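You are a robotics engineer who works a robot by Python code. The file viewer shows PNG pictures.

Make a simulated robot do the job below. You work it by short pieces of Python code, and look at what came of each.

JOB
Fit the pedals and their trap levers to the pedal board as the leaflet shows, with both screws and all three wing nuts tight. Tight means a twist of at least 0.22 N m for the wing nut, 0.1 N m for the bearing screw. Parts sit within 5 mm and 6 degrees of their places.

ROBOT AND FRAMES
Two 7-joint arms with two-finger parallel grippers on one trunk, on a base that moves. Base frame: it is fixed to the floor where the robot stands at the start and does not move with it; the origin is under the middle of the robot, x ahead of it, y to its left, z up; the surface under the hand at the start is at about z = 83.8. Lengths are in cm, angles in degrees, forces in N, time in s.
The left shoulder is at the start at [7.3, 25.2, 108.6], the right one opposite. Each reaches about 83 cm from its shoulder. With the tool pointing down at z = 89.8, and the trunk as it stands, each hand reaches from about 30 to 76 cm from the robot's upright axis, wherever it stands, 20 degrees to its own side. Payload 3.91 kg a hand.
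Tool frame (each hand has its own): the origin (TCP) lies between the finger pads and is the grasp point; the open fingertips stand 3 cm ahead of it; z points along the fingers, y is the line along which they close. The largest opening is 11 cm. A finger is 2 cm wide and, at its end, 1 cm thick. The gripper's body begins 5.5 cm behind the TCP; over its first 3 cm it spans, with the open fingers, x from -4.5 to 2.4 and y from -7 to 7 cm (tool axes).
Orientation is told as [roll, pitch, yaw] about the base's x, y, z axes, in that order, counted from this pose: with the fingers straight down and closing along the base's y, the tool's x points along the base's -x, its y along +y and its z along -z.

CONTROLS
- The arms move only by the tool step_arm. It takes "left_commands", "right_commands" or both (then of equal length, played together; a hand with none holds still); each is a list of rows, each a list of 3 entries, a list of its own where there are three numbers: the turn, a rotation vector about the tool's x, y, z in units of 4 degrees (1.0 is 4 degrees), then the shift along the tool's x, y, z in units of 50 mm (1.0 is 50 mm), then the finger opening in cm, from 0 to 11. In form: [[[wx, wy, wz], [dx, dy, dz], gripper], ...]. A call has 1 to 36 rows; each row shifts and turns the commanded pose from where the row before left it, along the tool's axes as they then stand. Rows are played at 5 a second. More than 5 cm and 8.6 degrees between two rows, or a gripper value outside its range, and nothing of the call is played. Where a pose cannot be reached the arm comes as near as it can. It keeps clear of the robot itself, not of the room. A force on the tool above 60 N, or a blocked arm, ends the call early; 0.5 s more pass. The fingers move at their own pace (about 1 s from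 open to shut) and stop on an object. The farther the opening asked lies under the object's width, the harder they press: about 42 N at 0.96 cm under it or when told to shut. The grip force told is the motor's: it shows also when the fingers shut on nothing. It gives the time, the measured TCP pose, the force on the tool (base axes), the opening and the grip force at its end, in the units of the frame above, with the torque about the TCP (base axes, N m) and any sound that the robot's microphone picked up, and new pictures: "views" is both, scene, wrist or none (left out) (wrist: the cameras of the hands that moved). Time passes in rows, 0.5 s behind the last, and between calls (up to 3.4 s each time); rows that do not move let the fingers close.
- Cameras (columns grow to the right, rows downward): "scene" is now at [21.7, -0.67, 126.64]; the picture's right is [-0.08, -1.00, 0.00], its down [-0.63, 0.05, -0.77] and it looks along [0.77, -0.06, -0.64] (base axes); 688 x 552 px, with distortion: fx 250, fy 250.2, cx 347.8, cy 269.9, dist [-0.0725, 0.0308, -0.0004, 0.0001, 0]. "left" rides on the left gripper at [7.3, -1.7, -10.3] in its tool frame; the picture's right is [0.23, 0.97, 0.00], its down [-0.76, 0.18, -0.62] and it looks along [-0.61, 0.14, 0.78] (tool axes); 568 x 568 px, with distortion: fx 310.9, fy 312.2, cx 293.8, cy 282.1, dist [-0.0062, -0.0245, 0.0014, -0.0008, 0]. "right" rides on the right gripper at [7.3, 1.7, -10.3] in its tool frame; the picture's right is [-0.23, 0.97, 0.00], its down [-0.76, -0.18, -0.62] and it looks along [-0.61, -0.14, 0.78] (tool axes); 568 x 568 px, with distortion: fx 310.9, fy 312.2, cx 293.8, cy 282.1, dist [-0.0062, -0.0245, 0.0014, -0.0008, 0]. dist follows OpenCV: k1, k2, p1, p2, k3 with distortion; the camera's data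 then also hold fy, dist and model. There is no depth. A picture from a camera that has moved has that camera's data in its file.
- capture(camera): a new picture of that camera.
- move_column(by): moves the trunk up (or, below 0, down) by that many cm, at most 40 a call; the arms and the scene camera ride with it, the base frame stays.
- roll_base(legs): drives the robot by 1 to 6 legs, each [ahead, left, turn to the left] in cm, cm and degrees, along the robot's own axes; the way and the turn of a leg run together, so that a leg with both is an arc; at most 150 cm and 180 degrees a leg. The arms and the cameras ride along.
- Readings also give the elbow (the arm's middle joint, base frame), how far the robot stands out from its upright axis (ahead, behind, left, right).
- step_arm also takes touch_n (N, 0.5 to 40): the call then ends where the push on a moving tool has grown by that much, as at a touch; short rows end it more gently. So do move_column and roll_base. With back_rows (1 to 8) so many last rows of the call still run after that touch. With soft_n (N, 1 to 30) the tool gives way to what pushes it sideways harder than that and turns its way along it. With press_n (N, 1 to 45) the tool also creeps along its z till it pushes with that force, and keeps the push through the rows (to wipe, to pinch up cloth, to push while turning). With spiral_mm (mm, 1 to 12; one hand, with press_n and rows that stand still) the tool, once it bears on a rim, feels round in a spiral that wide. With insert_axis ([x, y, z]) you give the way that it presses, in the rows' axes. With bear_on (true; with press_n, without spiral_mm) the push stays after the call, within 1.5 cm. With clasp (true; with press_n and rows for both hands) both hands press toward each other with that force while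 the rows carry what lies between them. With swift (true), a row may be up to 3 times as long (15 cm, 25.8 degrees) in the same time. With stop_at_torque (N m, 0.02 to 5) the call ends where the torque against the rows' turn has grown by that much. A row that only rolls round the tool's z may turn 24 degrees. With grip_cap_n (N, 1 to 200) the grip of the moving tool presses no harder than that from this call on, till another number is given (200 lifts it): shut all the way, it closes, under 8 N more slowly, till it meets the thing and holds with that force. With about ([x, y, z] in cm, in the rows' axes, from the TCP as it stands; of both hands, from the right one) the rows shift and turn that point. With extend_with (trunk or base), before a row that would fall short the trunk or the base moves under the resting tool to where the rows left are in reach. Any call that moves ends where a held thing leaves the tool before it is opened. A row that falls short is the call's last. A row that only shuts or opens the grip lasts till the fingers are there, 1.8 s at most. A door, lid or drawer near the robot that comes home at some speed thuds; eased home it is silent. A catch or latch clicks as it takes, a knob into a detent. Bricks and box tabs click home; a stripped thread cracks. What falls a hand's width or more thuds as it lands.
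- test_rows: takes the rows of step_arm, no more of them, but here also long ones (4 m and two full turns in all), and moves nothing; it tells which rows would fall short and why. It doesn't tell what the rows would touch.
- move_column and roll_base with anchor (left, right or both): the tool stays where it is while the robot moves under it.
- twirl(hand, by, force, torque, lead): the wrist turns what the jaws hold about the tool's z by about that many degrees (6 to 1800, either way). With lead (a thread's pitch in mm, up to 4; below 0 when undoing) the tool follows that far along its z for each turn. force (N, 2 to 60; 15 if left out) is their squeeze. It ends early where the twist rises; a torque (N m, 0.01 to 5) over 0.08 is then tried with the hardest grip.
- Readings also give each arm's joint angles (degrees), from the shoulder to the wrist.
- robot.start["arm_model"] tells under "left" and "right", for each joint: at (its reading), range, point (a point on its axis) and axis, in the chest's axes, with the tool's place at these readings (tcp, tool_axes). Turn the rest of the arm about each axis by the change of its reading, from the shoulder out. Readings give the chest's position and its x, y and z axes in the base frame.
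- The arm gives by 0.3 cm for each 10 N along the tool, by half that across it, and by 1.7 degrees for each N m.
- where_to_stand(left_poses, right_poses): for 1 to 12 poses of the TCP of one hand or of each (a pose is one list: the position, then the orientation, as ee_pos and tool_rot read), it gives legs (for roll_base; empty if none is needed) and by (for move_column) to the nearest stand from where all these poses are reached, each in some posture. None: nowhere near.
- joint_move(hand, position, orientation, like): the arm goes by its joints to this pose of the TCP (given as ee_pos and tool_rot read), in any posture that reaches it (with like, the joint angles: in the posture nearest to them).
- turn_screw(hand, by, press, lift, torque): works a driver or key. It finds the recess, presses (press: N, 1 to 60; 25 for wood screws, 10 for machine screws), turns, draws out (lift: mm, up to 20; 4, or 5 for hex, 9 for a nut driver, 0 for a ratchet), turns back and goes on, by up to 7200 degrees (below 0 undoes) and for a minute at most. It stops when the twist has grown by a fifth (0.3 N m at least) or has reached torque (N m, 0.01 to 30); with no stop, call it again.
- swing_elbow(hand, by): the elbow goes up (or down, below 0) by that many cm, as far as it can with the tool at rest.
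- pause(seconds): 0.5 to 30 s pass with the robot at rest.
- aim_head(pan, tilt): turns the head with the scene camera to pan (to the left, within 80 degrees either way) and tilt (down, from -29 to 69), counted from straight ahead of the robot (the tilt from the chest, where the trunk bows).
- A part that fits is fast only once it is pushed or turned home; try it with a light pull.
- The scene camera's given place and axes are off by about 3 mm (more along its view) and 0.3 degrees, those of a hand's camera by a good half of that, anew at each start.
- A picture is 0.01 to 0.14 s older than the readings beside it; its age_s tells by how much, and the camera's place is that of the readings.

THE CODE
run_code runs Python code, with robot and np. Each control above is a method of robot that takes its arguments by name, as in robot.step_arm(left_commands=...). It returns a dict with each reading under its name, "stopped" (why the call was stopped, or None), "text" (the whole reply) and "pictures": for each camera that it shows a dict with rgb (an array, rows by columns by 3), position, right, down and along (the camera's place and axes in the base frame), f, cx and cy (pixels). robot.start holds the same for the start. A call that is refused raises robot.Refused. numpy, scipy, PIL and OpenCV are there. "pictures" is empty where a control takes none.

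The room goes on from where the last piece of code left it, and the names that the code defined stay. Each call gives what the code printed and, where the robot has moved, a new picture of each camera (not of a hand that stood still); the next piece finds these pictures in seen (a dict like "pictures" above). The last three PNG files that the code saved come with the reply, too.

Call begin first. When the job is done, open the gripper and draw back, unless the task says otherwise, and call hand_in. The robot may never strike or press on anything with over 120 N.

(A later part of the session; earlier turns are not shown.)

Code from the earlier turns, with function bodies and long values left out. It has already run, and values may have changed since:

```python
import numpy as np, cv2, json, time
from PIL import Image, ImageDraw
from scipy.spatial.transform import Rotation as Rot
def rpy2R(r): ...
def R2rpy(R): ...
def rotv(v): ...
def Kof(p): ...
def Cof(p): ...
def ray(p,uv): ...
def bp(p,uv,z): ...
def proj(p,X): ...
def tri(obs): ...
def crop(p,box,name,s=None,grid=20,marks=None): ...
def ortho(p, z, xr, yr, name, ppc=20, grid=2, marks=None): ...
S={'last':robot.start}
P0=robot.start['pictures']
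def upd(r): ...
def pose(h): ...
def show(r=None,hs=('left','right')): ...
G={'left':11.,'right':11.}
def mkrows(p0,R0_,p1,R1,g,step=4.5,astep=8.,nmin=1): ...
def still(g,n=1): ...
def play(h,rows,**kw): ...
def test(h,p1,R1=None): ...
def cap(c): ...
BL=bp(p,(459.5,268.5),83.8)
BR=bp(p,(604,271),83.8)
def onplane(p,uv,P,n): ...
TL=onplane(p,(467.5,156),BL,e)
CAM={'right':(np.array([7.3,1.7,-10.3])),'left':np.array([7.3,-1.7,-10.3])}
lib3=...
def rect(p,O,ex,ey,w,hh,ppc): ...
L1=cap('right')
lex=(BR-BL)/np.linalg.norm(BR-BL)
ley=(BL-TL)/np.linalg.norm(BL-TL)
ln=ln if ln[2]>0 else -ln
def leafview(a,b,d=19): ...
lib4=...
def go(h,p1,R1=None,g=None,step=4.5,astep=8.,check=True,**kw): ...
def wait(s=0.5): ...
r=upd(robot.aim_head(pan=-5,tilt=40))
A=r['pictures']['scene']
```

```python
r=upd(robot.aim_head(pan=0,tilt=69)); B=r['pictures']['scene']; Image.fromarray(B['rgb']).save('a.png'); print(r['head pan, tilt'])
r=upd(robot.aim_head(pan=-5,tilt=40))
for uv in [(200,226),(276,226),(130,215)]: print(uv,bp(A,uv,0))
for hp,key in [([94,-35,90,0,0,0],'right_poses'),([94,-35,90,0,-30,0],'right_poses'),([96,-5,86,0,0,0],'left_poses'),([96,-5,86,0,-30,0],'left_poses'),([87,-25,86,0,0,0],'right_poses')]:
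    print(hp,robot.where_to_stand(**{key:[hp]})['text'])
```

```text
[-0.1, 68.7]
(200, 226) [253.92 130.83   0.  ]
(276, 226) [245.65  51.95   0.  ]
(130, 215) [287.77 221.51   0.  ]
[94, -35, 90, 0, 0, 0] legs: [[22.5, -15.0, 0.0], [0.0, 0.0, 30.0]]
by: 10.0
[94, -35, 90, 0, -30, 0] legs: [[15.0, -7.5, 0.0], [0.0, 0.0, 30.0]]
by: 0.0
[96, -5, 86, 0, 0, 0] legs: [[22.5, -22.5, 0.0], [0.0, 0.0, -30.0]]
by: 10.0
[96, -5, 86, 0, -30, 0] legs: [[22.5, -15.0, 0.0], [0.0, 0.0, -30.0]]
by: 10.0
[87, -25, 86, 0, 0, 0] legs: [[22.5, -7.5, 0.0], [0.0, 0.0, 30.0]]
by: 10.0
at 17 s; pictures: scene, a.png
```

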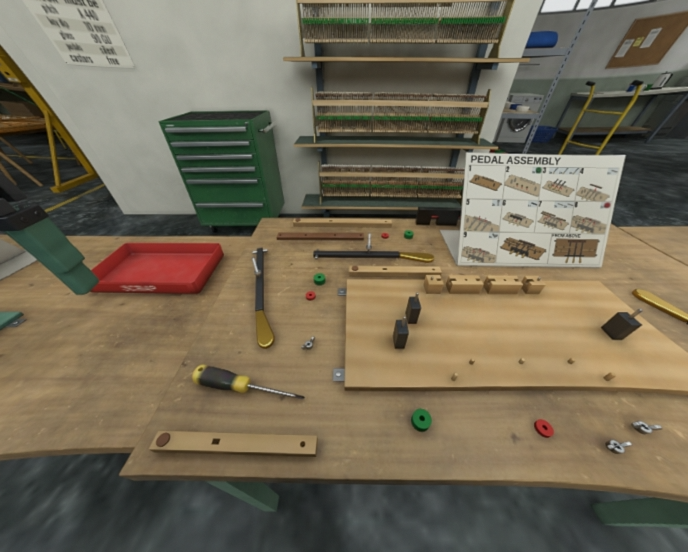

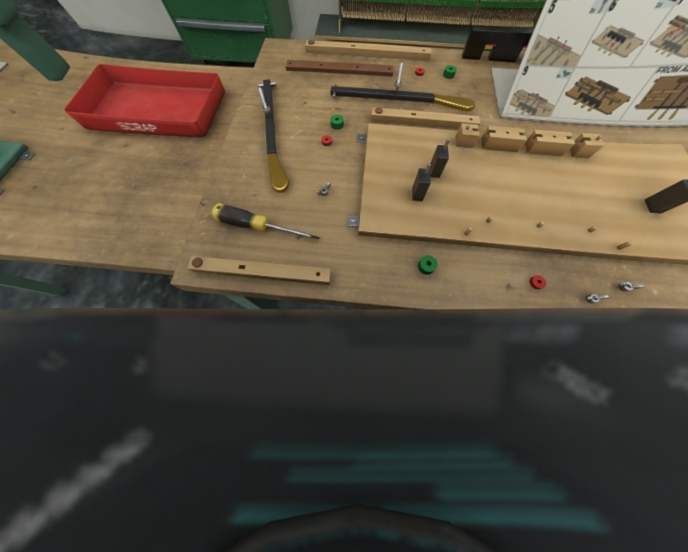

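```python
for t,o in [([25,55,105],[0,0,-90]),([25,55,105],[0,0,-45]),([30,55,105],[-20,0,-60]),([30,55,105],[-30,10,0]),([30,55,105],[-35,20,0])]:
    print(t,o,test('left',t,rpy2R(o)))
```

```text
[25, 55, 105] [0, 0, -90] left hand would fall short: row 2, 3, 4 (row 2: joint 6, 7 at its end (1 is at the shoulder); short by 2.7 cm and 8.0 degrees; another posture of the arm reaches the last pose; with extend_with the robot looks for a place from which the rows are in reach)
[25, 55, 105] [0, 0, -45] left hand would fall short: row 2, 3 (row 2: joint 1, 6 at its end (1 is at the shoulder); short by 6.8 cm and 10.0 degrees; another posture of the arm reaches the last pose; with extend_with the robot looks for a place from which the rows are in reach)
[30, 55, 105] [-20, 0, -60] left hand would fall short: row 2, 3 (row 2: joint 1, 6, 7 at its end (1 is at the shoulder); short by 4.7 cm and 11.0 degrees; another posture of the arm reaches the last pose; with extend_with the robot looks for a place from which the rows are in reach)
[30, 55, 105] [-30, 10, 0] left hand would fall short: row 2, 3 (row 2: joint 1, 6 at its end (1 is at the shoulder); short by 1.1 cm and 1.0 degrees; another posture of the arm reaches the last pose; with extend_with the robot looks for a place from which the rows are in reach)
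[30, 55, 105] [-35, 20, 0] left hand would fall short: row 2, 3 (row 2: joint 1, 6 at its end (1 is at the shoulder); short by 2.5 cm and 3.0 degrees; another posture of the arm reaches the last pose; with extend_with the robot looks for a place from which the rows are in reach)
at 17 s; pictures: scene
```

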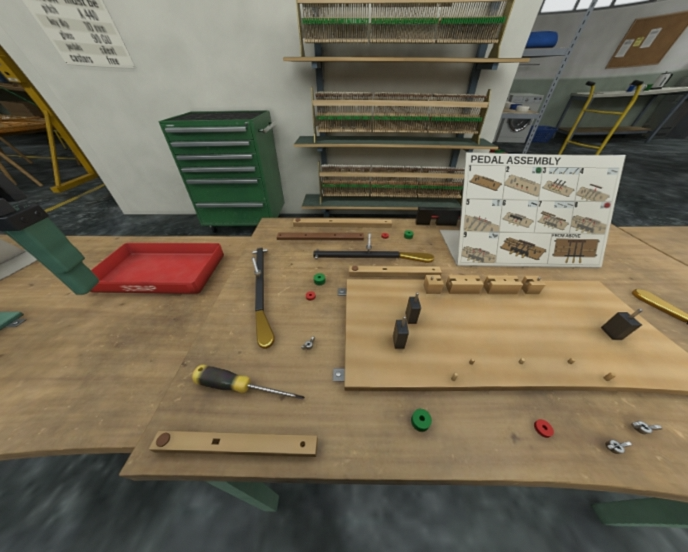

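```python
lib5=r'''
from scipy.optimize import least_squares
AM=robot.start['arm_model']
def chest(r=None):
    r=r or S['last']; return np.array(r['chest position'],float), np.array(r['chest axes'],float).T
def _rod(a,t):
    K=np.array([[0,-a[2],a[1]],[a[2],0,-a[0]],[-a[1],a[0],0]]);return np.eye(3)+np.sin(t)*K+(1-np.cos(t))*K@K
_AM={h:dict(ax=np.array(AM[h]['axis'])/np.linalg.norm(AM[h]['axis'],axis=1)[:,None],pt=np.array(AM[h]['point']),at=np.array(AM[h]['at']),rg=np.array(AM[h]['range']),tcp=np.array(AM[h]['tcp']),TA=np.array(AM[h]['tool_axes'])) for h in('left','right')}
def fk(h,q,ch=None,full=False):
    m=_AM[h]; cp,cR=ch or chest()
    R=cR.copy();t=cp.copy();pts=[];axs=[]
    for i in range(7):
        pts.append(R@m['pt'][i]+t);axs.append(R@m['ax'][i])
        Ri=_rod(m['ax'][i],np.radians(q[i]-m['at'][i]))
        t=t+R@(m['pt'][i]-Ri@m['pt'][i]);R=R@Ri
    p=R@m['tcp']+t; Rt=R@m['TA'].T
    return (p,Rt,np.array(pts),np.array(axs)) if full else (p,Rt)
def ik1(h,p,R,q0,ch=None,it=60,center=0.15):
    rg=_AM[h]['rg'];q=np.array(q0,float);mid=rg.mean(1);half=(rg[:,1]-rg[:,0])/2
    for k in range(it):
        pp,RR,pts,axs=fk(h,q,ch,True)
        e=np.r_[(p-pp)/30,Rot.from_matrix(R@RR.T).as_rotvec()]
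        J=np.r_[np.cross(axs,pp-pts).T/30,axs.T]
        Ji=J.T@np.linalg.inv(J@J.T+1e-3*np.eye(6))
        dq=Ji@e
        if k<it-10:
            u=(q-mid)/half; dq+=(np.eye(7)-Ji@J)@(-center*3*u**5/ (half/100))
        n=np.abs(dq).max()
        if n>0.4: dq*=0.4/n
        q=np.clip(q+np.degrees(dq),rg[:,0],rg[:,1])
    pp,RR,pts,axs=fk(h,q,ch,True)
    err=np.linalg.norm(p-pp)+np.degrees(Rot.from_matrix(R@RR.T).magnitude())*0.3
    return q,err,pts
def iks(h,p,R,ch=None,n=14,pr=True):
    if np.ndim(R)==1:R=rpy2R(R)
    rg=_AM[h]['rg'];rng=np.random.default_rng(0);out=[]
    for k in range(n):
        q,err,pts=ik1(h,np.array(p,float),R,rng.uniform(rg[:,0]*.7,rg[:,1]*.7),ch)
        if err<0.3 and not any(np.abs(q-o[1]).max()<25 for o in out):
            out.append((np.minimum(q-rg[:,0],rg[:,1]-q).min(),q,pts[3]))
    out.sort(key=lambda o:-o[0])
    if pr:
        for o in out: print('   margin %.0f'%o[0],np.round(o[1]),'elbow',np.round(o[2]))
    return out
def jm(h,p,o,like=None):
    if np.ndim(o)==2:o=R2rpy(o)
    kw={} if like is None else {'like':[float(v) for v in like]}
    r=upd(robot.joint_move(hand=h,position=[float(v) for v in p],orientation=[float(v) for v in o],**kw))
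    if r['stopped']:print('STOP',r['stopped'])
    return r
'''
open('lib5.py','w').write(lib5); exec(lib5)
for h in('left','right'):
    p,R=fk(h,S['last'][h+'_joint angles']);print(p,R2rpy(R),S['last'][h+'_ee_pos'],S['last'][h+'_tool_rot'])
for t,o in [([45,20,100],[0,0,0]),([45,20,88],[0,0,0]),([65,20,88],[0,0,0]),([25,55,105],[0,0,-90])]:
    print(t,o);iks('left',t,o)
```

```text
[ 42.03  30.06 112.21] [-0.12 -0.    0.06] [41.9, 30.13, 112.17] [-0.1, 0.0, 0.1]
[ 42.08 -62.13 108.04] [ 0.15  0.51 -9.96] [41.98, -62.17, 108.0] [0.1, 0.5, -9.9]
[45, 20, 100] [0, 0, 0]
   margin 20 [ 137.   47.  -91.  115.  -75.   95. -111.] elbow [ 31.  47. 115.]
   margin 11 [-24. 136.  66. 115. 113. -82.  64.] elbow [ 29.  46. 122.]
[45, 20, 88] [0, 0, 0]
   margin 26 [121.  48. -93. 118.  89. -87.  70.] elbow [ 32.  48. 109.]
   margin 26 [ 123.   48.  -95.  118.  -91.   86. -110.] elbow [ 32.  48. 109.]
   margin 10 [-37. 137.  60. 118.  98. -70.  69.] elbow [ 32.  46. 117.]
[65, 20, 88] [0, 0, 0]
   margin 29 [ 122.   25.  -96.   62.  -87.   86. -143.] elbow [ 39.  36. 109.]
   margin 24 [117.  25. -86.  62.  86. -91.  37.] elbow [ 39.  36. 107.]
[25, 55, 105] [0, 0, -90]
   margin 21 [ 83. 126. -43. 118. 116. -92. -88.] elbow [ -6.  53. 121.]
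   margin 18 [ 80. 129. -42. 118. -63.  90.  90.] elbow [ -6.  52. 123.]
   margin 17 [ 136.    0.   71.  118. -113.  -98.  147.] elbow [ 39.  28. 118.]
at 17 s; pictures: none, as the robot has not moved
```

```python
for t,o in [([25,-60,102],[0,0,60]),([25,-60,102],[20,0,60]),([25,-60,102],[30,0,90]),([25,-60,100],[25,20,45]),([22,-62,100],[35,0,0]),([22,-62,100],[35,20,0])]:
    print(t,o,test('right',t,rpy2R(o)))
for t,o in [([25,58,100],[0,0,0]),([25,58,100],[0,0,20]),([25,60,98],[-20,0,0]),([25,62,98],[-30,10,0])]:
    print(t,o,test('left',t,rpy2R(o)))
```

```text
[25, -60, 102] [0, 0, 60] every row is in reach
[25, -60, 102] [20, 0, 60] every row is in reach
[25, -60, 102] [30, 0, 90] every row is in reach
[25, -60, 100] [25, 20, 45] every row is in reach
[22, -62, 100] [35, 0, 0] every row is in reach
[22, -62, 100] [35, 20, 0] every row is in reach
[25, 58, 100] [0, 0, 0] left hand would fall short: row 2, 3 (row 2: joint 1, 6 at its end (1 is at the shoulder); short by 6.3 cm and 0.0 degrees; another posture of the arm reaches the last pose; with extend_with the robot looks for a place from which the rows are in reach)
[25, 58, 100] [0, 0, 20] left hand would fall short: row 2, 3 (row 2: joint 1, 6 at its end (1 is at the shoulder); short by 6.3 cm and 3.0 degrees; another posture of the arm reaches the last pose; with extend_with the robot looks for a place from which the rows are in reach)
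[25, 60, 98] [-20, 0, 0] left hand would fall short: row 4 (row 4: joint 6, 7 at its end (1 is at the shoulder); short by 5.6 cm and 3.0 degrees; another posture of the arm reaches the last pose; with extend_with the robot looks for a place from which the rows are in reach)
[25, 62, 98] [-30, 10, 0] left hand would fall short: row 4 (row 4: joint 6, 7 at its end (1 is at the shoulder); short by 7.6 cm and 6.0 degrees; another posture of the arm reaches the last pose; with extend_with the robot looks for a place from which the rows are in reach)
at 17 s; pictures: scene
```

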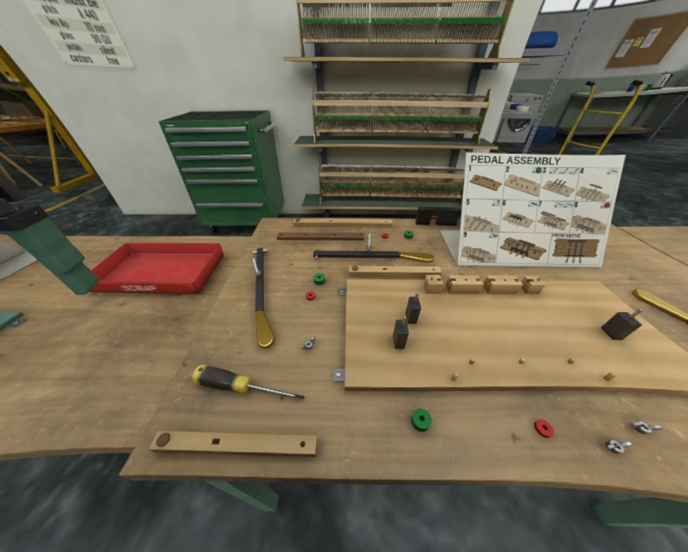

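```python
go('right',[25,-60,104],[0,0,0]); wait()
V1=cap('right'); Image.fromarray(V1['rgb'][::-1,::-1]).save('a.png')
go('right',[16,-62,100],[22,0,80]); wait(); show()
V2=cap('right'); Image.fromarray(V2['rgb'][::-1,::-1]).resize((1136,1136)).save('b.png')
```

```text
t 23.7 stopped: None
  left [41.92, 30.12, 112.2] [-0.1, 0.0, 0.1] F [0.2, -0.1, 0.6] M [0.03, -0.02, -0.01] w 10.99 g 0.0 q [146.9, 58.5, -81.2, 109.8, -64.9, 113.6, -122.2] el [25.06, 52.04, 117.91]
  right [15.83, -62.05, 99.95] [21.8, 0.2, 80.1] F [0.2, 0.5, 1.0] M [0.02, 0.03, 0.02] w 11.0 g 0.1 q [77.8, 129.4, -58.6, 109.0, 111.0, -99.8, -95.5] el [-5.39, -52.62, 122.54]
at 24 s; pictures: scene, right, a.png, b.png
```

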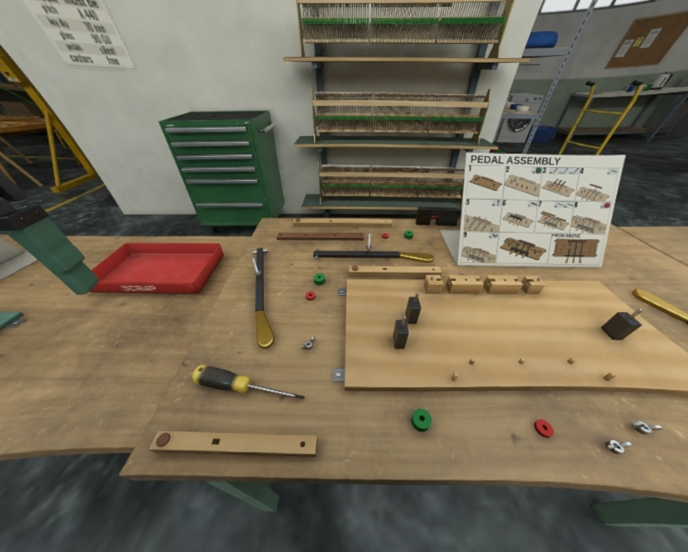

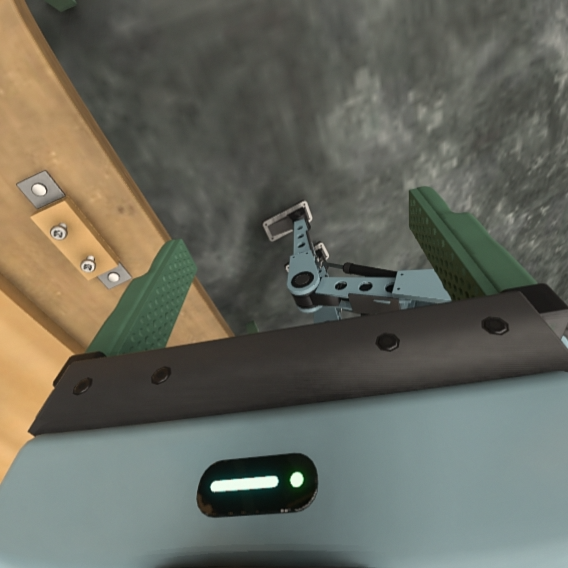

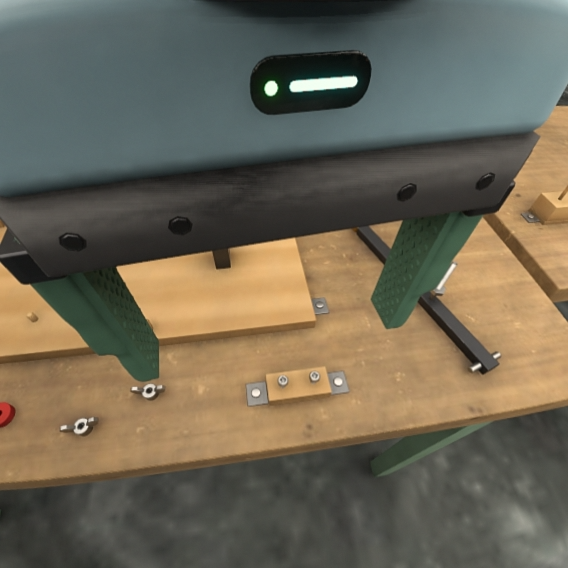

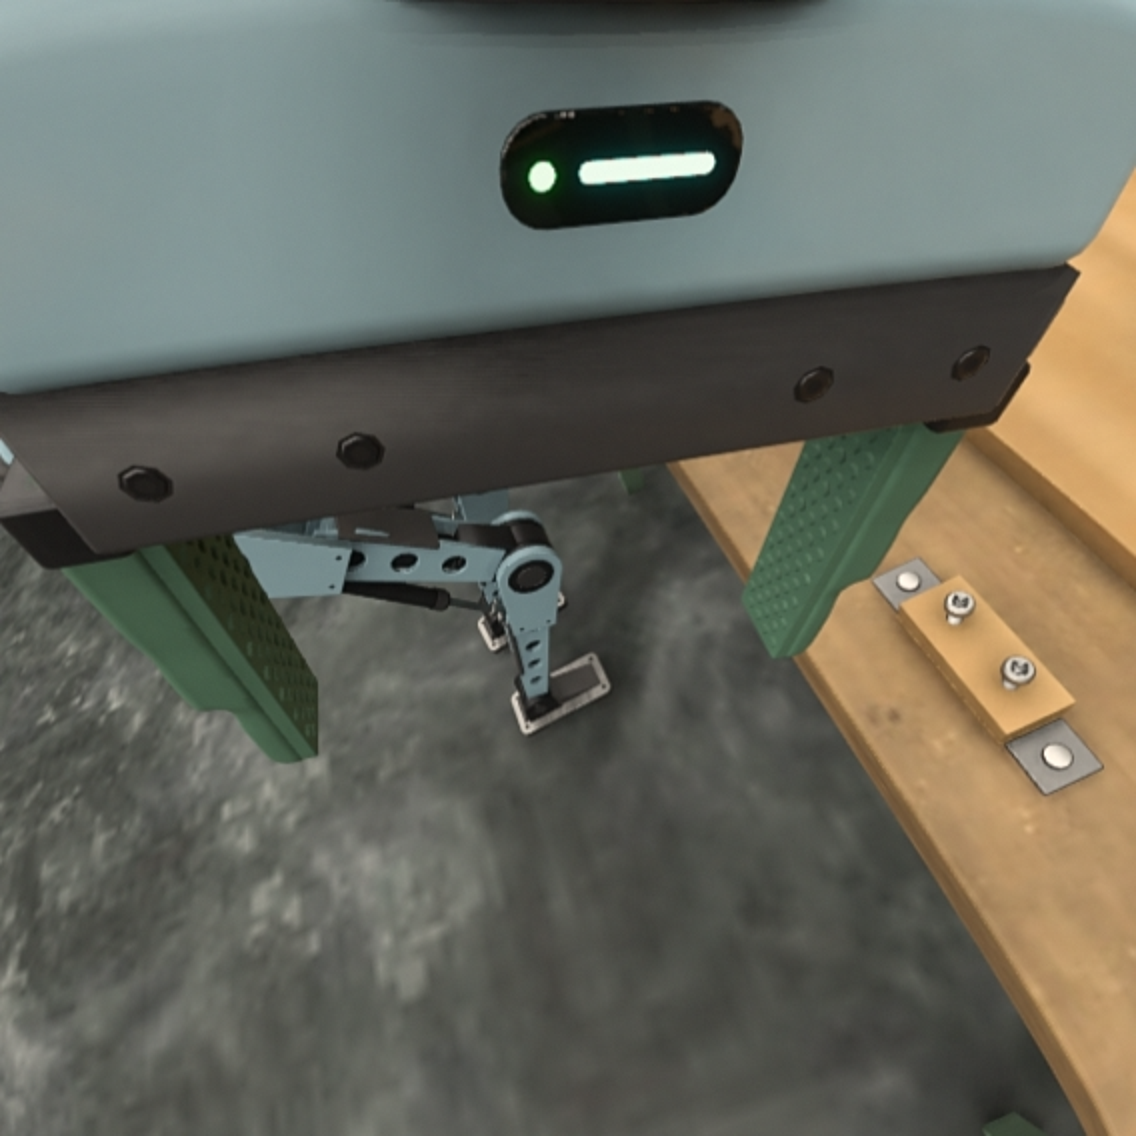

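```python
go('right',[14,-62,100],[68,0,0],check=True) if False else None
R=rotv([65,0,0])@rpy2R([0,0,90])
print(test('right',[14,-52,100],R))
go('right',[14,-52,100],R); wait(); show()
V3=cap('right')
# side view on plane y=0
im=rect(V3,np.array([-50.,0,120]),np.array([1.,0,0]),np.array([0,0,-1.]),100,100,10)
I=Image.fromarray(im);d=ImageDraw.Draw(I)
for x in range(-50,50,10): d.line([(x+50)*10,0,(x+50)*10,1000],fill=(255,255,0));d.text(((x+50)*10+2,2),str(x))
for z in range(20,120,10): d.line([0,(120-z)*10,1000,(120-z)*10],fill=(255,255,0));d.text((2,(120-z)*10),str(z))
I.save('a.png')
```

```text
every row is in reach
t 26.4 stopped: None
  left [41.93, 30.12, 112.19] [-0.1, 0.0, 0.1] F [-0.7, -0.3, 0.9] M [-0.01, 0.0, -0.01] w 10.99 g 0.1 q [146.9, 58.5, -81.2, 109.8, -64.9, 113.6, -122.2] el [25.06, 52.04, 117.91]
  right [14.11, -52.03, 100.0] [0.2, -65.1, 89.9] F [0.4, 0.7, 0.2] M [0.01, -0.02, 0.0] w 11.0 g 0.1 q [98.7, 130.5, -86.6, 102.9, 157.6, -107.6, -118.0] el [-10.43, -52.31, 115.91]
at 26 s; pictures: scene, right, a.png
```

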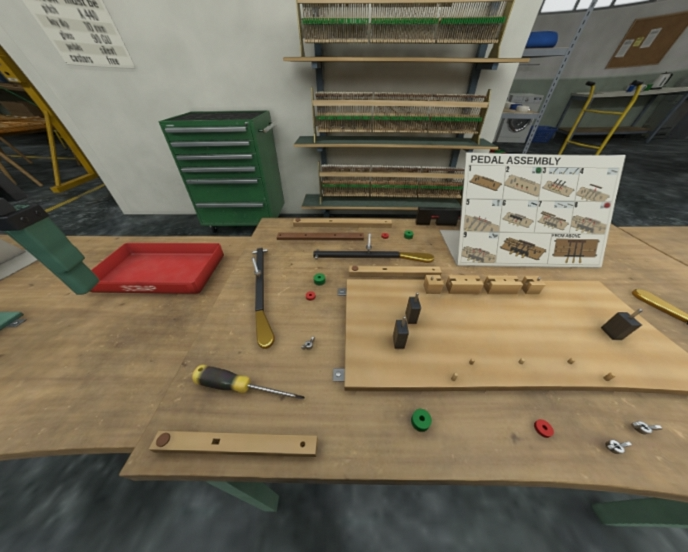

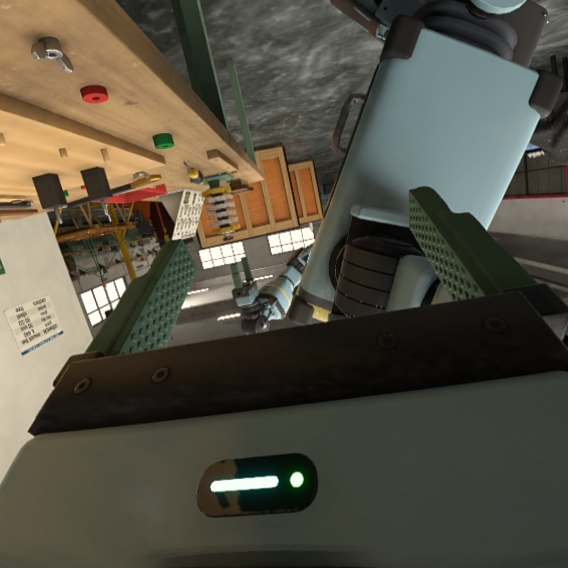

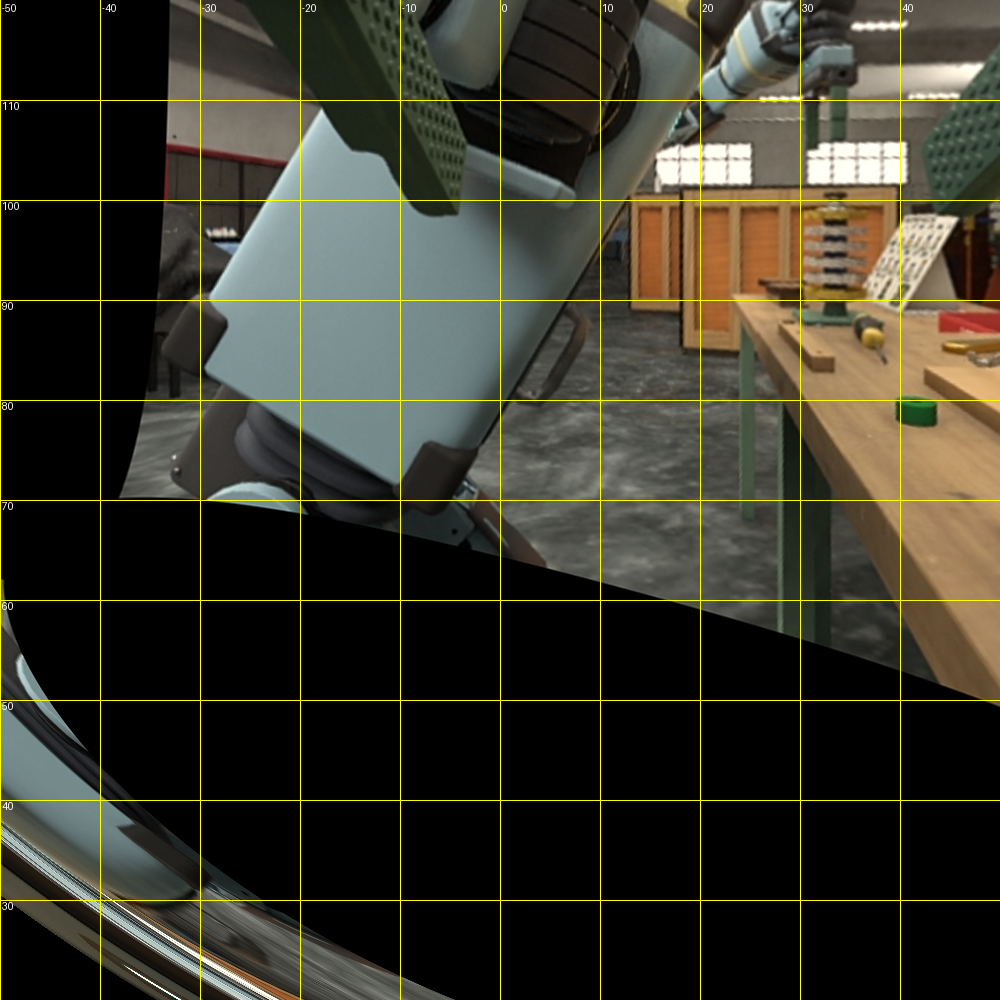

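```python
go('right',[18,-60,104],[20,0,70])
go('right',[40,-50,106],[0,0,0])
go('left',[46,22,104],[0,0,0])
show()
for t,o in [([45,-40,100],[0,0,0]),([45,-40,100],[0,0,90]),([45,-40,100],[0,0,-90]),([45,-40,100],[0,0,180])]:
    print(t,o);iks('right',t,o)
```

```text
off right [ 0.35  0.05 -0.02] 0.4
t 32.1 stopped: None
  left [46.02, 21.92, 104.16] [0.1, 0.1, 0.1] F [-0.3, -0.2, -0.4] M [0.0, 0.0, -0.01] w 10.99 g 0.0 q [138.9, 47.7, -86.3, 110.3, -72.5, 101.5, -115.1] el [30.72, 47.88, 115.94]
  right [40.32, -50.0, 105.98] [-0.1, 0.3, -0.1] F [-0.6, -0.4, 0.1] M [0.0, -0.03, 0.01] w 11.0 g 0.0 q [32.1, 132.8, -8.7, 103.5, 131.1, -76.0, 4.3] el [9.59, -49.9, 130.45]
[45, -40, 100] [0, 0, 0]
   margin 30 [  1. 117.  34. 109. 112. -83.  32.] elbow [ 18. -54. 121.]
   margin 11 [ 131.   72.  -84.  109.  -81.  104. -142.] elbow [ 20. -56. 111.]
   margin 11 [ 131.   72.  -83.  109.   98. -104.   38.] elbow [ 20. -56. 111.]
[45, -40, 100] [0, 0, 90]
   margin 30 [  0. 117.  35. 109. 112. -84. -57.] elbow [ 18. -54. 121.]
   margin 26 [  6. 121.  26. 109. -64.  79. 120.] elbow [ 17. -53. 124.]
   margin 11 [131.  72. -83. 109. -81. 104. 128.] elbow [ 20. -56. 111.]
   margin 11 [ 131.   72.  -83.  109.   99. -104.  -52.] elbow [ 20. -56. 111.]
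[45, -40, 100] [0, 0, -90]
   margin 27 [  4. 120.  28. 109. -65.  80. -59.] elbow [ 17. -53. 123.]
   margin 11 [132.  72. -85. 109. -81. 104. -52.] elbow [ 20. -56. 111.]
   margin 11 [ 132.   72.  -84.  109.   99. -104.  128.] elbow [ 20. -56. 111.]
[45, -40, 100] [0, 0, 180]
   margin 27 [  4. 120.  28. 109. -65.  80.  31.] elbow [ 17. -53. 123.]
   margin 11 [132.  72. -84. 109. -81. 104.  38.] elbow [ 20. -56. 111.]
   margin 10 [ 130.   72.  -82.  109.   98. -105. -142.] elbow [ 20. -56. 111.]
at 32 s; pictures: scene, right, left
```

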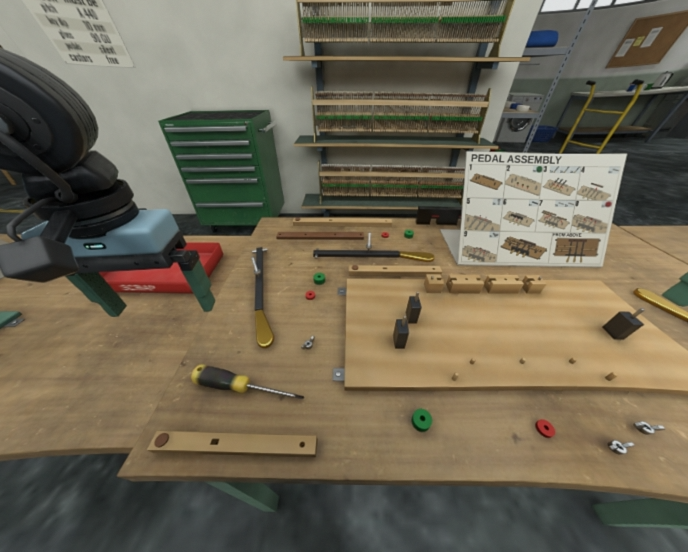

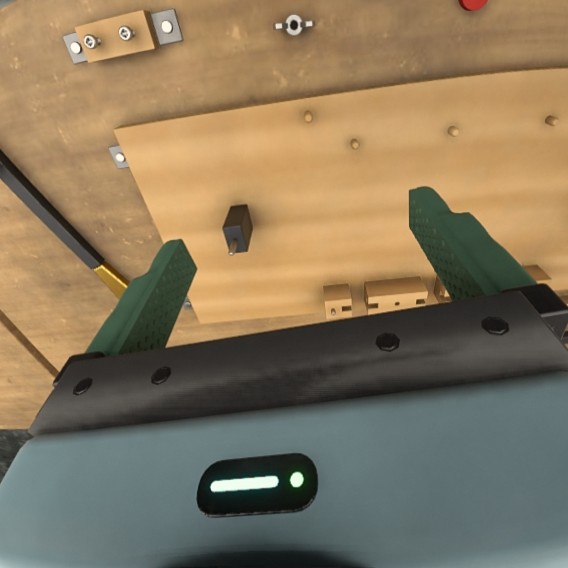

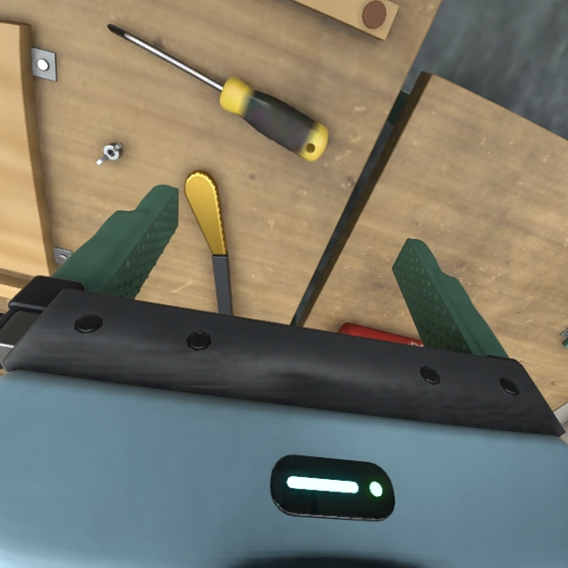

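```python
VIEWS=[]
def snap(h,tag=''):
    r=robot.capture(camera=h); p=dict(r['pictures'][h])
    if h!='scene':
        if h+'_ee_pos' in r: upd(r)
        p['tcp'],p['R']=pose(h); p['w']=S['last'][h+'_grip_width']
    p['h']=h;p['tag']=tag;p['id']=len(VIEWS);VIEWS.append(p); return p
r=robot.capture(camera='right');print(r.keys())
def lookpose(P,yaw,z,tilt=(0,0),off=0):
    R=rotv([0,0,yaw])@rpy2R([tilt[0],tilt[1],0])
    P=np.array(P,float); d=R[:,2]
    return P-d*((P[2]-z)/d[2])*1.0+off*R[:,0],R
plan=[(0,100,(0,0)),(0,107,(0,15)),(-45,100,(0,0)),(-80,101,(0,10)),(45,100,(0,0)),(90,100,(0,0)),(135,101,(0,10)),(175,100,(0,0)),(60,102,(15,0))]
for yaw,z,t in plan:
    p,R=lookpose([42,-70,83.8],yaw,z,t)
    try: go('right',p,R)
    except RuntimeError as e: print(yaw,e); continue
    wait(); v=snap('right','cal'); print(v['id'],yaw,S['last']['right_joint angles'])
```

```text
dict_keys(['stopped', 'text', 'taken', 'pictures'])
  off right [-0.36  0.13 -0.2 ] 0.3
0 0 [12.5, 118.3, -6.1, 64.7, 126.0, -79.9, -25.2]
0 right hand would fall short: row 3 (row 3: the arm is stretched; short by 2.2 cm and 3.0 degrees; no clear posture reaches the last pose from here; it does with the base 7.1 cm ahead and -7.1 to the left; it does with the tool turned by [-29.0, 0.0, 8.0] degrees about the base axes; with extend_with the robot looks for a place from which the rows are in reach)
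1 -45 [9.4, 122.5, -10.1, 62.5, 133.7, -78.0, 15.9]
2 -80 [-15.7, 122.4, 4.2, 31.0, 146.6, -95.8, 35.3]
3 45 [9.2, 111.1, 9.2, 63.4, 113.3, -87.3, -66.4]
4 90 [8.4, 108.6, 14.0, 63.5, 109.7, -89.8, -110.5]
5 135 [52.6, 100.9, -14.8, 84.1, 93.5, -90.1, -144.3]
175 right hand would fall short: row 4, 5, 6 (row 4: joint 7 at its end (1 is at the shoulder); short by 0.3 cm and 4.0 degrees; another posture of the arm reaches the last pose; with extend_with the robot looks for a place from which the rows are in reach)
60 right hand would fall short: row 9, 10 (row 9: the arm is stretched; short by 0.6 cm and 5.0 degrees; no clear posture reaches the last pose from here; it does with the base 7.1 cm ahead and -7.1 to the left; it does with the tool turned by [-15.0, -26.0, 0.0] degrees about the base axes; with extend_with the robot looks for a place from which the rows are in reach)
at 47 s; pictures: scene, right
```

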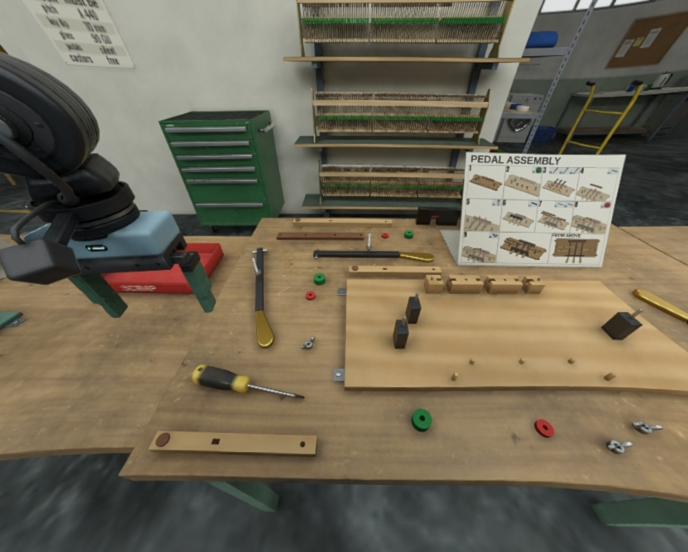

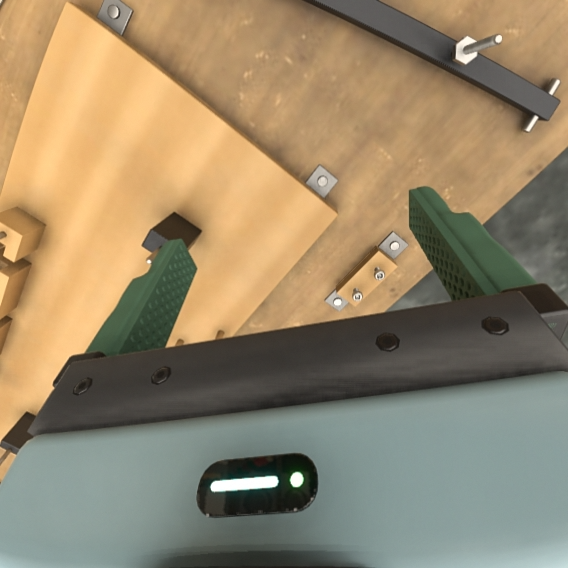

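```python
def tour(h,plan,tag):
    for P,yaw,z,t in plan:
        p,R=lookpose(P,yaw,z,t)
        try: go(h,p,R)
        except RuntimeError as e: print(P,yaw,str(e)[:130]); continue
        wait(); v=snap(h,tag); print(v['id'],yaw,S['last'][h+'_joint angles'])
tour('right',[([36,-55,83.8],90,100,(0,0)),([36,-45,83.8],45,98,(0,0)),([38,-40,83.8],0,97,(0,0)),([38,-45,83.8],-50,99,(0,0)),([38,-50,83.8],-100,99,(0,0)),([40,-60,83.8],-30,106,(0,-15)),([44,-32,83.8],0,101,(0,-10))],'cal')
tour('left',[([46,12,83.8],0,98,(0,0)),([46,12,83.8],45,98,(0,0)),([46,12,83.8],90,98,(0,0)),([46,12,83.8],135,98,(0,0)),([46,12,83.8],60,104,(0,-15)),([46,12,83.8],-35,98,(0,0)),([46,12,83.8],0,101,(15,-15)),([66,14,83.8],0,101,(0,0))],'cal')
```

```text
6 90 [58.2, 109.0, -23.8, 107.5, 107.3, -89.6, -80.9]
7 45 [45.4, 109.0, -10.2, 123.0, 108.5, -84.4, -17.0]
8 0 [24.5, 118.2, 4.7, 125.3, 112.2, -72.4, 34.4]
9 -50 [34.0, 122.9, -8.2, 119.2, 117.9, -71.1, 71.3]
10 -100 [33.0, 129.8, -17.2, 112.7, 124.5, -65.2, 107.8]
11 -30 [63.7, 125.0, -30.4, 112.4, 111.4, -73.3, 34.0]
12 0 [17.9, 130.2, 18.4, 128.7, 115.3, -61.2, 47.0]
13 0 [132.7, 33.5, -90.0, 109.8, -78.3, 93.1, -103.6]
14 45 [134.3, 33.3, -92.1, 109.7, -77.6, 91.5, -58.5]
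15 90 [136.6, 33.4, -94.9, 109.7, -76.0, 89.2, -14.3]
16 135 [140.7, 33.2, -99.5, 109.9, -73.8, 85.9, 29.8]
17 60 [145.1, 19.7, -92.1, 108.3, -74.5, 101.4, -33.1]
18 -35 [129.4, 33.8, -86.1, 109.8, -79.9, 95.4, -138.1]
19 0 [143.7, 18.8, -93.8, 117.4, -81.9, 100.4, -81.8]
20 0 [132.5, 12.2, -91.9, 47.8, -82.0, 98.2, -144.3]
at 81 s; pictures: scene, right, left
```

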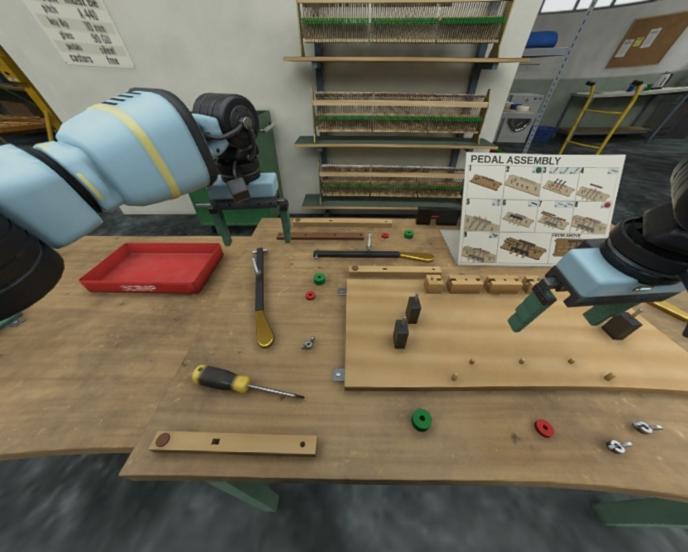

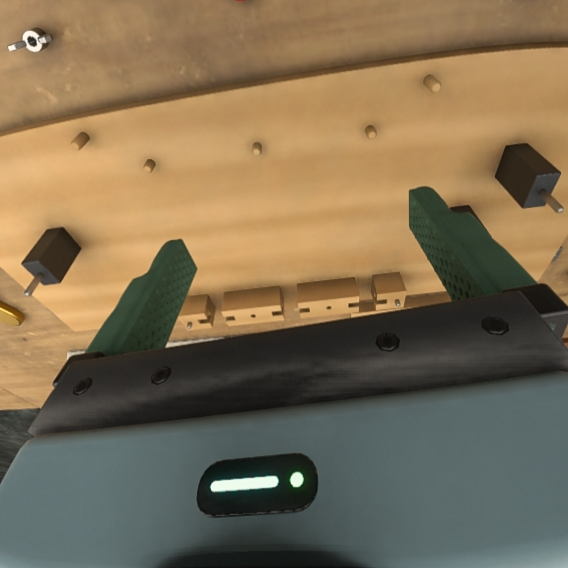

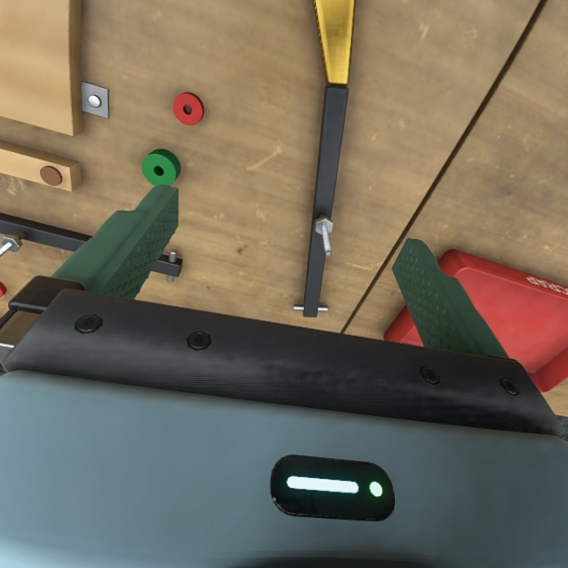

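```python
MASK={}
m=np.zeros((568,568),np.uint8);cv2.fillPoly(m,[np.array([(0,0),(568,0),(568,285),(528,278),(475,205),(430,178),(402,182),(402,240),(440,292),(190,335),(205,265),(185,230),(155,235),(120,280),(80,345),(50,360),(0,420)])],255);MASK['right']=m
m=np.zeros((568,568),np.uint8);cv2.fillPoly(m,[np.array([(0,0),(568,0),(568,400),(520,348),(465,278),(425,232),(400,232),(385,268),(415,338),(150,292),(185,230),(185,180),(155,178),(110,205),(50,268),(0,290)])],255);MASK['left']=m
def match_views(vs,z,xr,yr,ppc=16,T=14,Sx=10):
    O=[]
    for v in vs:
        g=cv2.cvtColor(ortho(v,z,xr,yr,None,ppc),cv2.COLOR_RGB2GRAY).astype(np.float32)
        mk=ortho({**v,'rgb':MASK[v['h']]},z,xr,yr,None,ppc)>250
        mk=cv2.erode(mk.astype(np.uint8),np.ones((2*(T+Sx)+1,)*2,np.uint8))
        l=np.log(g+10);hp=cv2.GaussianBlur(l,(0,0),1.2)-cv2.GaussianBlur(l,(0,0),6)
        O.append((hp,mk))
    out=[]
    for i in range(len(vs)):
        for j in range(i+1,len(vs)):
            mk=O[i][1]&O[j][1]
            mk[:T+Sx+1]=0;mk[-T-Sx-1:]=0;mk[:,:T+Sx+1]=0;mk[:,-T-Sx-1:]=0
            if mk.sum()<500: continue
            c=cv2.goodFeaturesToTrack(np.clip(O[i][0],-.05,.05),150,0.03,14,mask=mk,blockSize=9)
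            if c is None: continue
            for u,w in c.reshape(-1,2).astype(int):
                t=O[i][0][w-T:w+T+1,u-T:u+T+1]
                if t.std()>0.05: continue
                s=cv2.matchTemplate(O[j][0][w-T-Sx:w+T+Sx+1,u-T-Sx:u+T+Sx+1],t,cv2.TM_CCOEFF_NORMED)
                b,a=np.unravel_index(s.argmax(),s.shape)
                if s[b,a]<0.8 or min(a,b)<1 or max(a,b)>2*Sx-1: continue
                da=(s[b,a-1]-s[b,a+1])/(2*(s[b,a-1]-2*s[b,a]+s[b,a+1]));db=(s[b-1,a]-s[b+1,a])/(2*(s[b-1,a]-2*s[b,a]+s[b+1,a]))
                f=lambda u,w:np.array([xr[1]-(w+.5)/ppc,yr[1]-(u+.5)/ppc,z])
                out.append((vs[i]['id'],vs[j]['id'],f(u,w),f(u+a-Sx+da,w+b-Sx+db)))
    return out
MR=match_views([v for v in VIEWS if v['h']=='right'],83.8,(18,70),(-100,-10))
ML=match_views([v for v in VIEWS if v['h']=='left'],83.8,(25,85),(-15,45))
print(len(MR),len(ML))
def corr(v,c):
    C=Cof(v);C2=(C.T@rotv(c[3:6])).T
    return {**v,'position':v['position']+C.T@c[:3],'right':C2[0],'down':C2[1],'along':C2[2]}
def fit(M,perview=False):
    I=np.array([m[0] for m in M]);J=np.array([m[1] for m in M])
    pos=np.array([v['position'] for v in VIEWS]);CC=np.array([Cof(v) for v in VIEWS])
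    a=np.einsum('nij,nj->ni',CC[I],np.array([m[2] for m in M])-pos[I]);b=np.einsum('nij,nj->ni',CC[J],np.array([m[3] for m in M])-pos[J])
    def res(c):
        Rr=rotv(c[3:6]);o=[]
        for K,d in((I,a),(J,b)):
            dd=np.einsum('nji,nj->ni',CC[K],d@Rr.T);oo=pos[K]+np.einsum('nji,j->ni',CC[K],c[:3])
            o.append(oo+dd*((c[6]-oo[:,2])/dd[:,2])[:,None])
        return np.r_[(o[0]-o[1])[:,:2].ravel(),c[:3]*0.1,c[3:6]*0.1]
    c0=np.r_[np.zeros(6),83.8]
    s=least_squares(res,c0,loss='cauchy',f_scale=0.05)
    e0=np.linalg.norm(res(c0)[:-6].reshape(-1,2),axis=1);e=np.linalg.norm(res(s.x)[:-6].reshape(-1,2),axis=1)
    print(np.round(s.x,3),'median err',np.median(e0),np.median(e),np.percentile(e,80))
    print({int(k):round(float(np.median(e[(I==k)|(J==k)])),3) for k in np.unique(np.r_[I,J])})
    return s.x
cR=fit(MR);cL=fit(ML)
```

```text
1299 419
[ 0.09 -0.52  0.62 -0.32 -0.04 -0.36 82.36] median err 0.3635079093913704 0.08985268396962305 0.277241174161724
{0: 0.076, 1: 0.057, 2: 0.062, 3: 0.113, 4: 0.102, 5: 0.079, 6: 0.584, 7: 0.132, 8: 0.431, 9: 0.43, 10: 0.287, 11: 0.458, 12: 0.447}
[-0.22 -0.47  1.23  0.21  0.43  0.17 82.38] median err 0.4837801468936715 0.18858331676101975 0.2770148117339688
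{13: 0.216, 14: 0.162, 15: 0.214, 16: 0.154, 17: 0.145, 18: 0.181, 19: 0.097, 20: 0.339}
at 81 s; pictures: none, as the robot has not moved
```

```python
MR=match_views([v for v in VIEWS if v['h']=='right'],82.0,(18,70),(-100,-10),Sx=7)
ML=match_views([v for v in VIEWS if v['h']=='left'],82.0,(25,85),(-15,45),Sx=7)
def onboard(p): 
    a=rotv([0,0,5.2])@(p-np.array([41,-2,0]))
    return -3<a[0]<32 and -70<a[1]<3
MR=[m for m in MR if not onboard(m[2])];ML=[m for m in ML if not onboard(m[2])]
print(len(MR),len(ML))
cR=fit(MR);cL=fit(ML)
```

```text
1320 1160
[ 0.13  0.15 -0.95 -0.34 -0.26 -0.04 82.38] median err 0.4977989114499592 0.07618833934242963 0.14241371880913611
{0: 0.062, 1: 0.052, 2: 0.053, 3: 0.115, 4: 0.086, 5: 0.063, 6: 0.177, 7: 0.229, 8: 0.124, 9: 0.157, 10: 0.115, 11: 0.06, 12: 0.181}
[-0.11 -0.41  0.17 -0.09  0.25 -0.02 81.55] median err 0.810572183825056 0.11116784050524356 0.21468642907260801
{13: 0.215, 14: 0.094, 15: 0.19, 16: 0.094, 17: 0.101, 18: 0.115, 19: 0.077, 20: 0.065}
at 81 s; pictures: none, as the robot has not moved
```

```python
def fit2(M,zt=81.9,pv=True,intr=False,sp=0.05,sr=0.1,fixz=False):
    I=np.array([m[0] for m in M]);J=np.array([m[1] for m in M]);ids=np.unique(np.r_[I,J]);ix={k:i for i,k in enumerate(ids)}
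    pos=np.array([v['position'] for v in VIEWS]);CC=np.array([Cof(v) for v in VIEWS])
    a=np.einsum('nij,nj->ni',CC[I],np.array([m[2] for m in M])-pos[I]);b=np.einsum('nij,nj->ni',CC[J],np.array([m[3] for m in M])-pos[J])
    a/=a[:,2:];b/=b[:,2:]
    def res(c):
        Rr=rotv(c[3:6]);o=[];pvv=c[11:].reshape(-1,6)
        dp=np.zeros((len(VIEWS),3));dr=np.zeros((len(VIEWS),3))
        if pv: dp[ids]=pvv[:,:3];dr[ids]=np.radians(pvv[:,3:])
        for K,d in((I,a),(J,b)):
            if intr:
                r2=(d[:,:2]**2).sum(1,keepdims=True);d=np.c_[d[:,:2]*(1+c[7]*.01+c[8]*.01*r2)+c[9:11]*.01,d[:,2]]
            dd=np.einsum('nji,nj->ni',CC[K],d@Rr.T);dd=dd+np.cross(dr[K],dd);oo=pos[K]+np.einsum('nji,j->ni',CC[K],c[:3])+dp[K]
            t=((c[6]-oo[:,2])/dd[:,2])[:,None]
            o.append(oo+dd*t)
        w=0.03*3
        return np.r_[(o[0]-o[1])[:,:2].ravel(),c[:3]*w/0.2,c[3:6]*w/0.2,c[7:11]*w/1.0,(pvv[:,:3]*w/sp).ravel(),(pvv[:,3:]*w/sr).ravel(),(c[6]-zt)*(10 if fixz else 0)]
    n=len(M)*2
    c0=np.r_[np.zeros(6),zt,np.zeros(4+6*len(ids))]
    def rr(c):
        r=res(c);r[:n]=np.sign(r[:n])*0.05*np.sqrt(np.log1p((r[:n]/0.05)**2));return r
    s=least_squares(rr,c0)
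    e0=np.linalg.norm(res(c0)[:n].reshape(-1,2),axis=1);e=np.linalg.norm(res(s.x)[:n].reshape(-1,2),axis=1)
    print(np.round(s.x[:11],3).tolist(),'median err %.3f -> %.3f p80 %.3f'%(np.median(e0),np.median(e),np.percentile(e,80)))
    if pv: print(np.c_[ids,s.x[11:].reshape(-1,6)])
    return s.x
for M in(MR,ML):
    fit2(M,pv=False);fit2(M,pv=False,intr=True);fit2(M,pv=True);
for v in VIEWS[:21:2]: print(v['id'],v['R'].T@(v['position']-v['tcp']),np.round(Rot.from_matrix((Cof(v)@v['R']).T@(Cof(P0[v['h']])@rpy2R(robot.start[v['h']+'_tool_rot']))).as_rotvec(degrees=True),2))
```

```text
[0.132, 0.128, -0.863, -0.299, -0.258, -0.029, 82.34, 0.0, 0.0, 0.0, 0.0] median err 0.226 -> 0.079 p80 0.146
[0.169, 0.094, -0.635, 0.113, -0.1, -0.045, 82.356, 0.398, 0.163, -0.428, 0.843] median err 0.226 -> 0.069 p80 0.145
[0.03, 0.011, -0.429, -0.091, -0.058, -0.086, 82.042, 0.0, 0.0, 0.0, 0.0] median err 0.226 -> 0.013 p80 0.028
[[ 0.    0.    0.04  0.03  0.04  0.04  0.01]
 [ 1.    0.02  0.    0.    0.01 -0.04 -0.09]
 [ 2.    0.02 -0.03 -0.01 -0.04 -0.01 -0.04]
 [ 3.   -0.04  0.06  0.    0.05 -0.01  0.06]
 [ 4.   -0.   -0.08  0.01 -0.05  0.02 -0.04]
 [ 5.   -0.01  0.01 -0.04  0.06 -0.    0.1 ]
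 [ 6.    0.09 -0.    0.    0.02 -0.18 -0.01]
 [ 7.   -0.01  0.07  0.07  0.15  0.01  0.03]
 [ 8.    0.01 -0.06  0.   -0.06  0.03  0.06]
 [ 9.   -0.02  0.02 -0.01  0.02  0.04  0.02]
 [10.    0.02 -0.01 -0.05  0.05 -0.09  0.03]
 [11.   -0.06 -0.01  0.   -0.02  0.01 -0.06]
 [12.   -0.   -0.02 -0.01 -0.    0.03 -0.06]]
[-0.108, -0.402, 0.164, -0.084, 0.248, -0.017, 81.553, 0.0, 0.0, 0.0, 0.0] median err 0.208 -> 0.111 p80 0.214
[-0.089, -0.357, -0.263, -0.061, -0.11, -0.011, 81.598, -1.31, -0.472, 0.567, 0.028] median err 0.208 -> 0.091 p80 0.221
[-0.036, -0.17, 0.018, 0.067, 0.138, -0.034, 81.753, -0.0, -0.0, -0.0, 0.0] median err 0.208 -> 0.016 p80 0.029
[[13.    0.05  0.03  0.05  0.03 -0.1   0.05]
 [14.   -0.03 -0.03  0.06 -0.02  0.06 -0.01]
 [15.    0.05 -0.01 -0.17 -0.12 -0.08 -0.  ]
 [16.    0.01  0.01  0.01  0.04  0.    0.02]
 [17.   -0.05  0.01  0.05  0.1   0.06  0.05]
 [18.   -0.02 -0.04 -0.04 -0.05  0.06 -0.02]
 [19.    0.    0.03  0.01 -0.01 -0.06  0.07]
 [20.   -0.02 -0.    0.03  0.03  0.05 -0.11]]
0 [  7.25   1.54 -10.43] [-0.13 -0.07  0.07]
2 [  7.39   1.68 -10.26] [ 0.02 -0.16 -0.04]
4 [  7.24   1.74 -10.26] [-0.14 -0.23  0.05]
6 [  7.2    1.96 -10.4 ] [-0.17  0.05  0.17]
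8 [  7.42   1.71 -10.27] [-0.01 -0.14  0.25]
10 [  7.28   1.63 -10.41] [ 0.03 -0.14  0.1 ]
12 [  7.16   1.73 -10.34] [-0.1  -0.11  0.  ]
14 [  7.18  -1.67 -10.23] [ 0.13 -0.19  0.04]
16 [  7.21  -1.63 -10.34] [-0.03  0.11  0.08]
18 [  7.39  -1.55 -10.39] [ 0.11 -0.05 -0.03]
20 [  7.22  -1.6  -10.28] [-0.11  0.   -0.17]
at 81 s; pictures: none, as the robot has not moved
```

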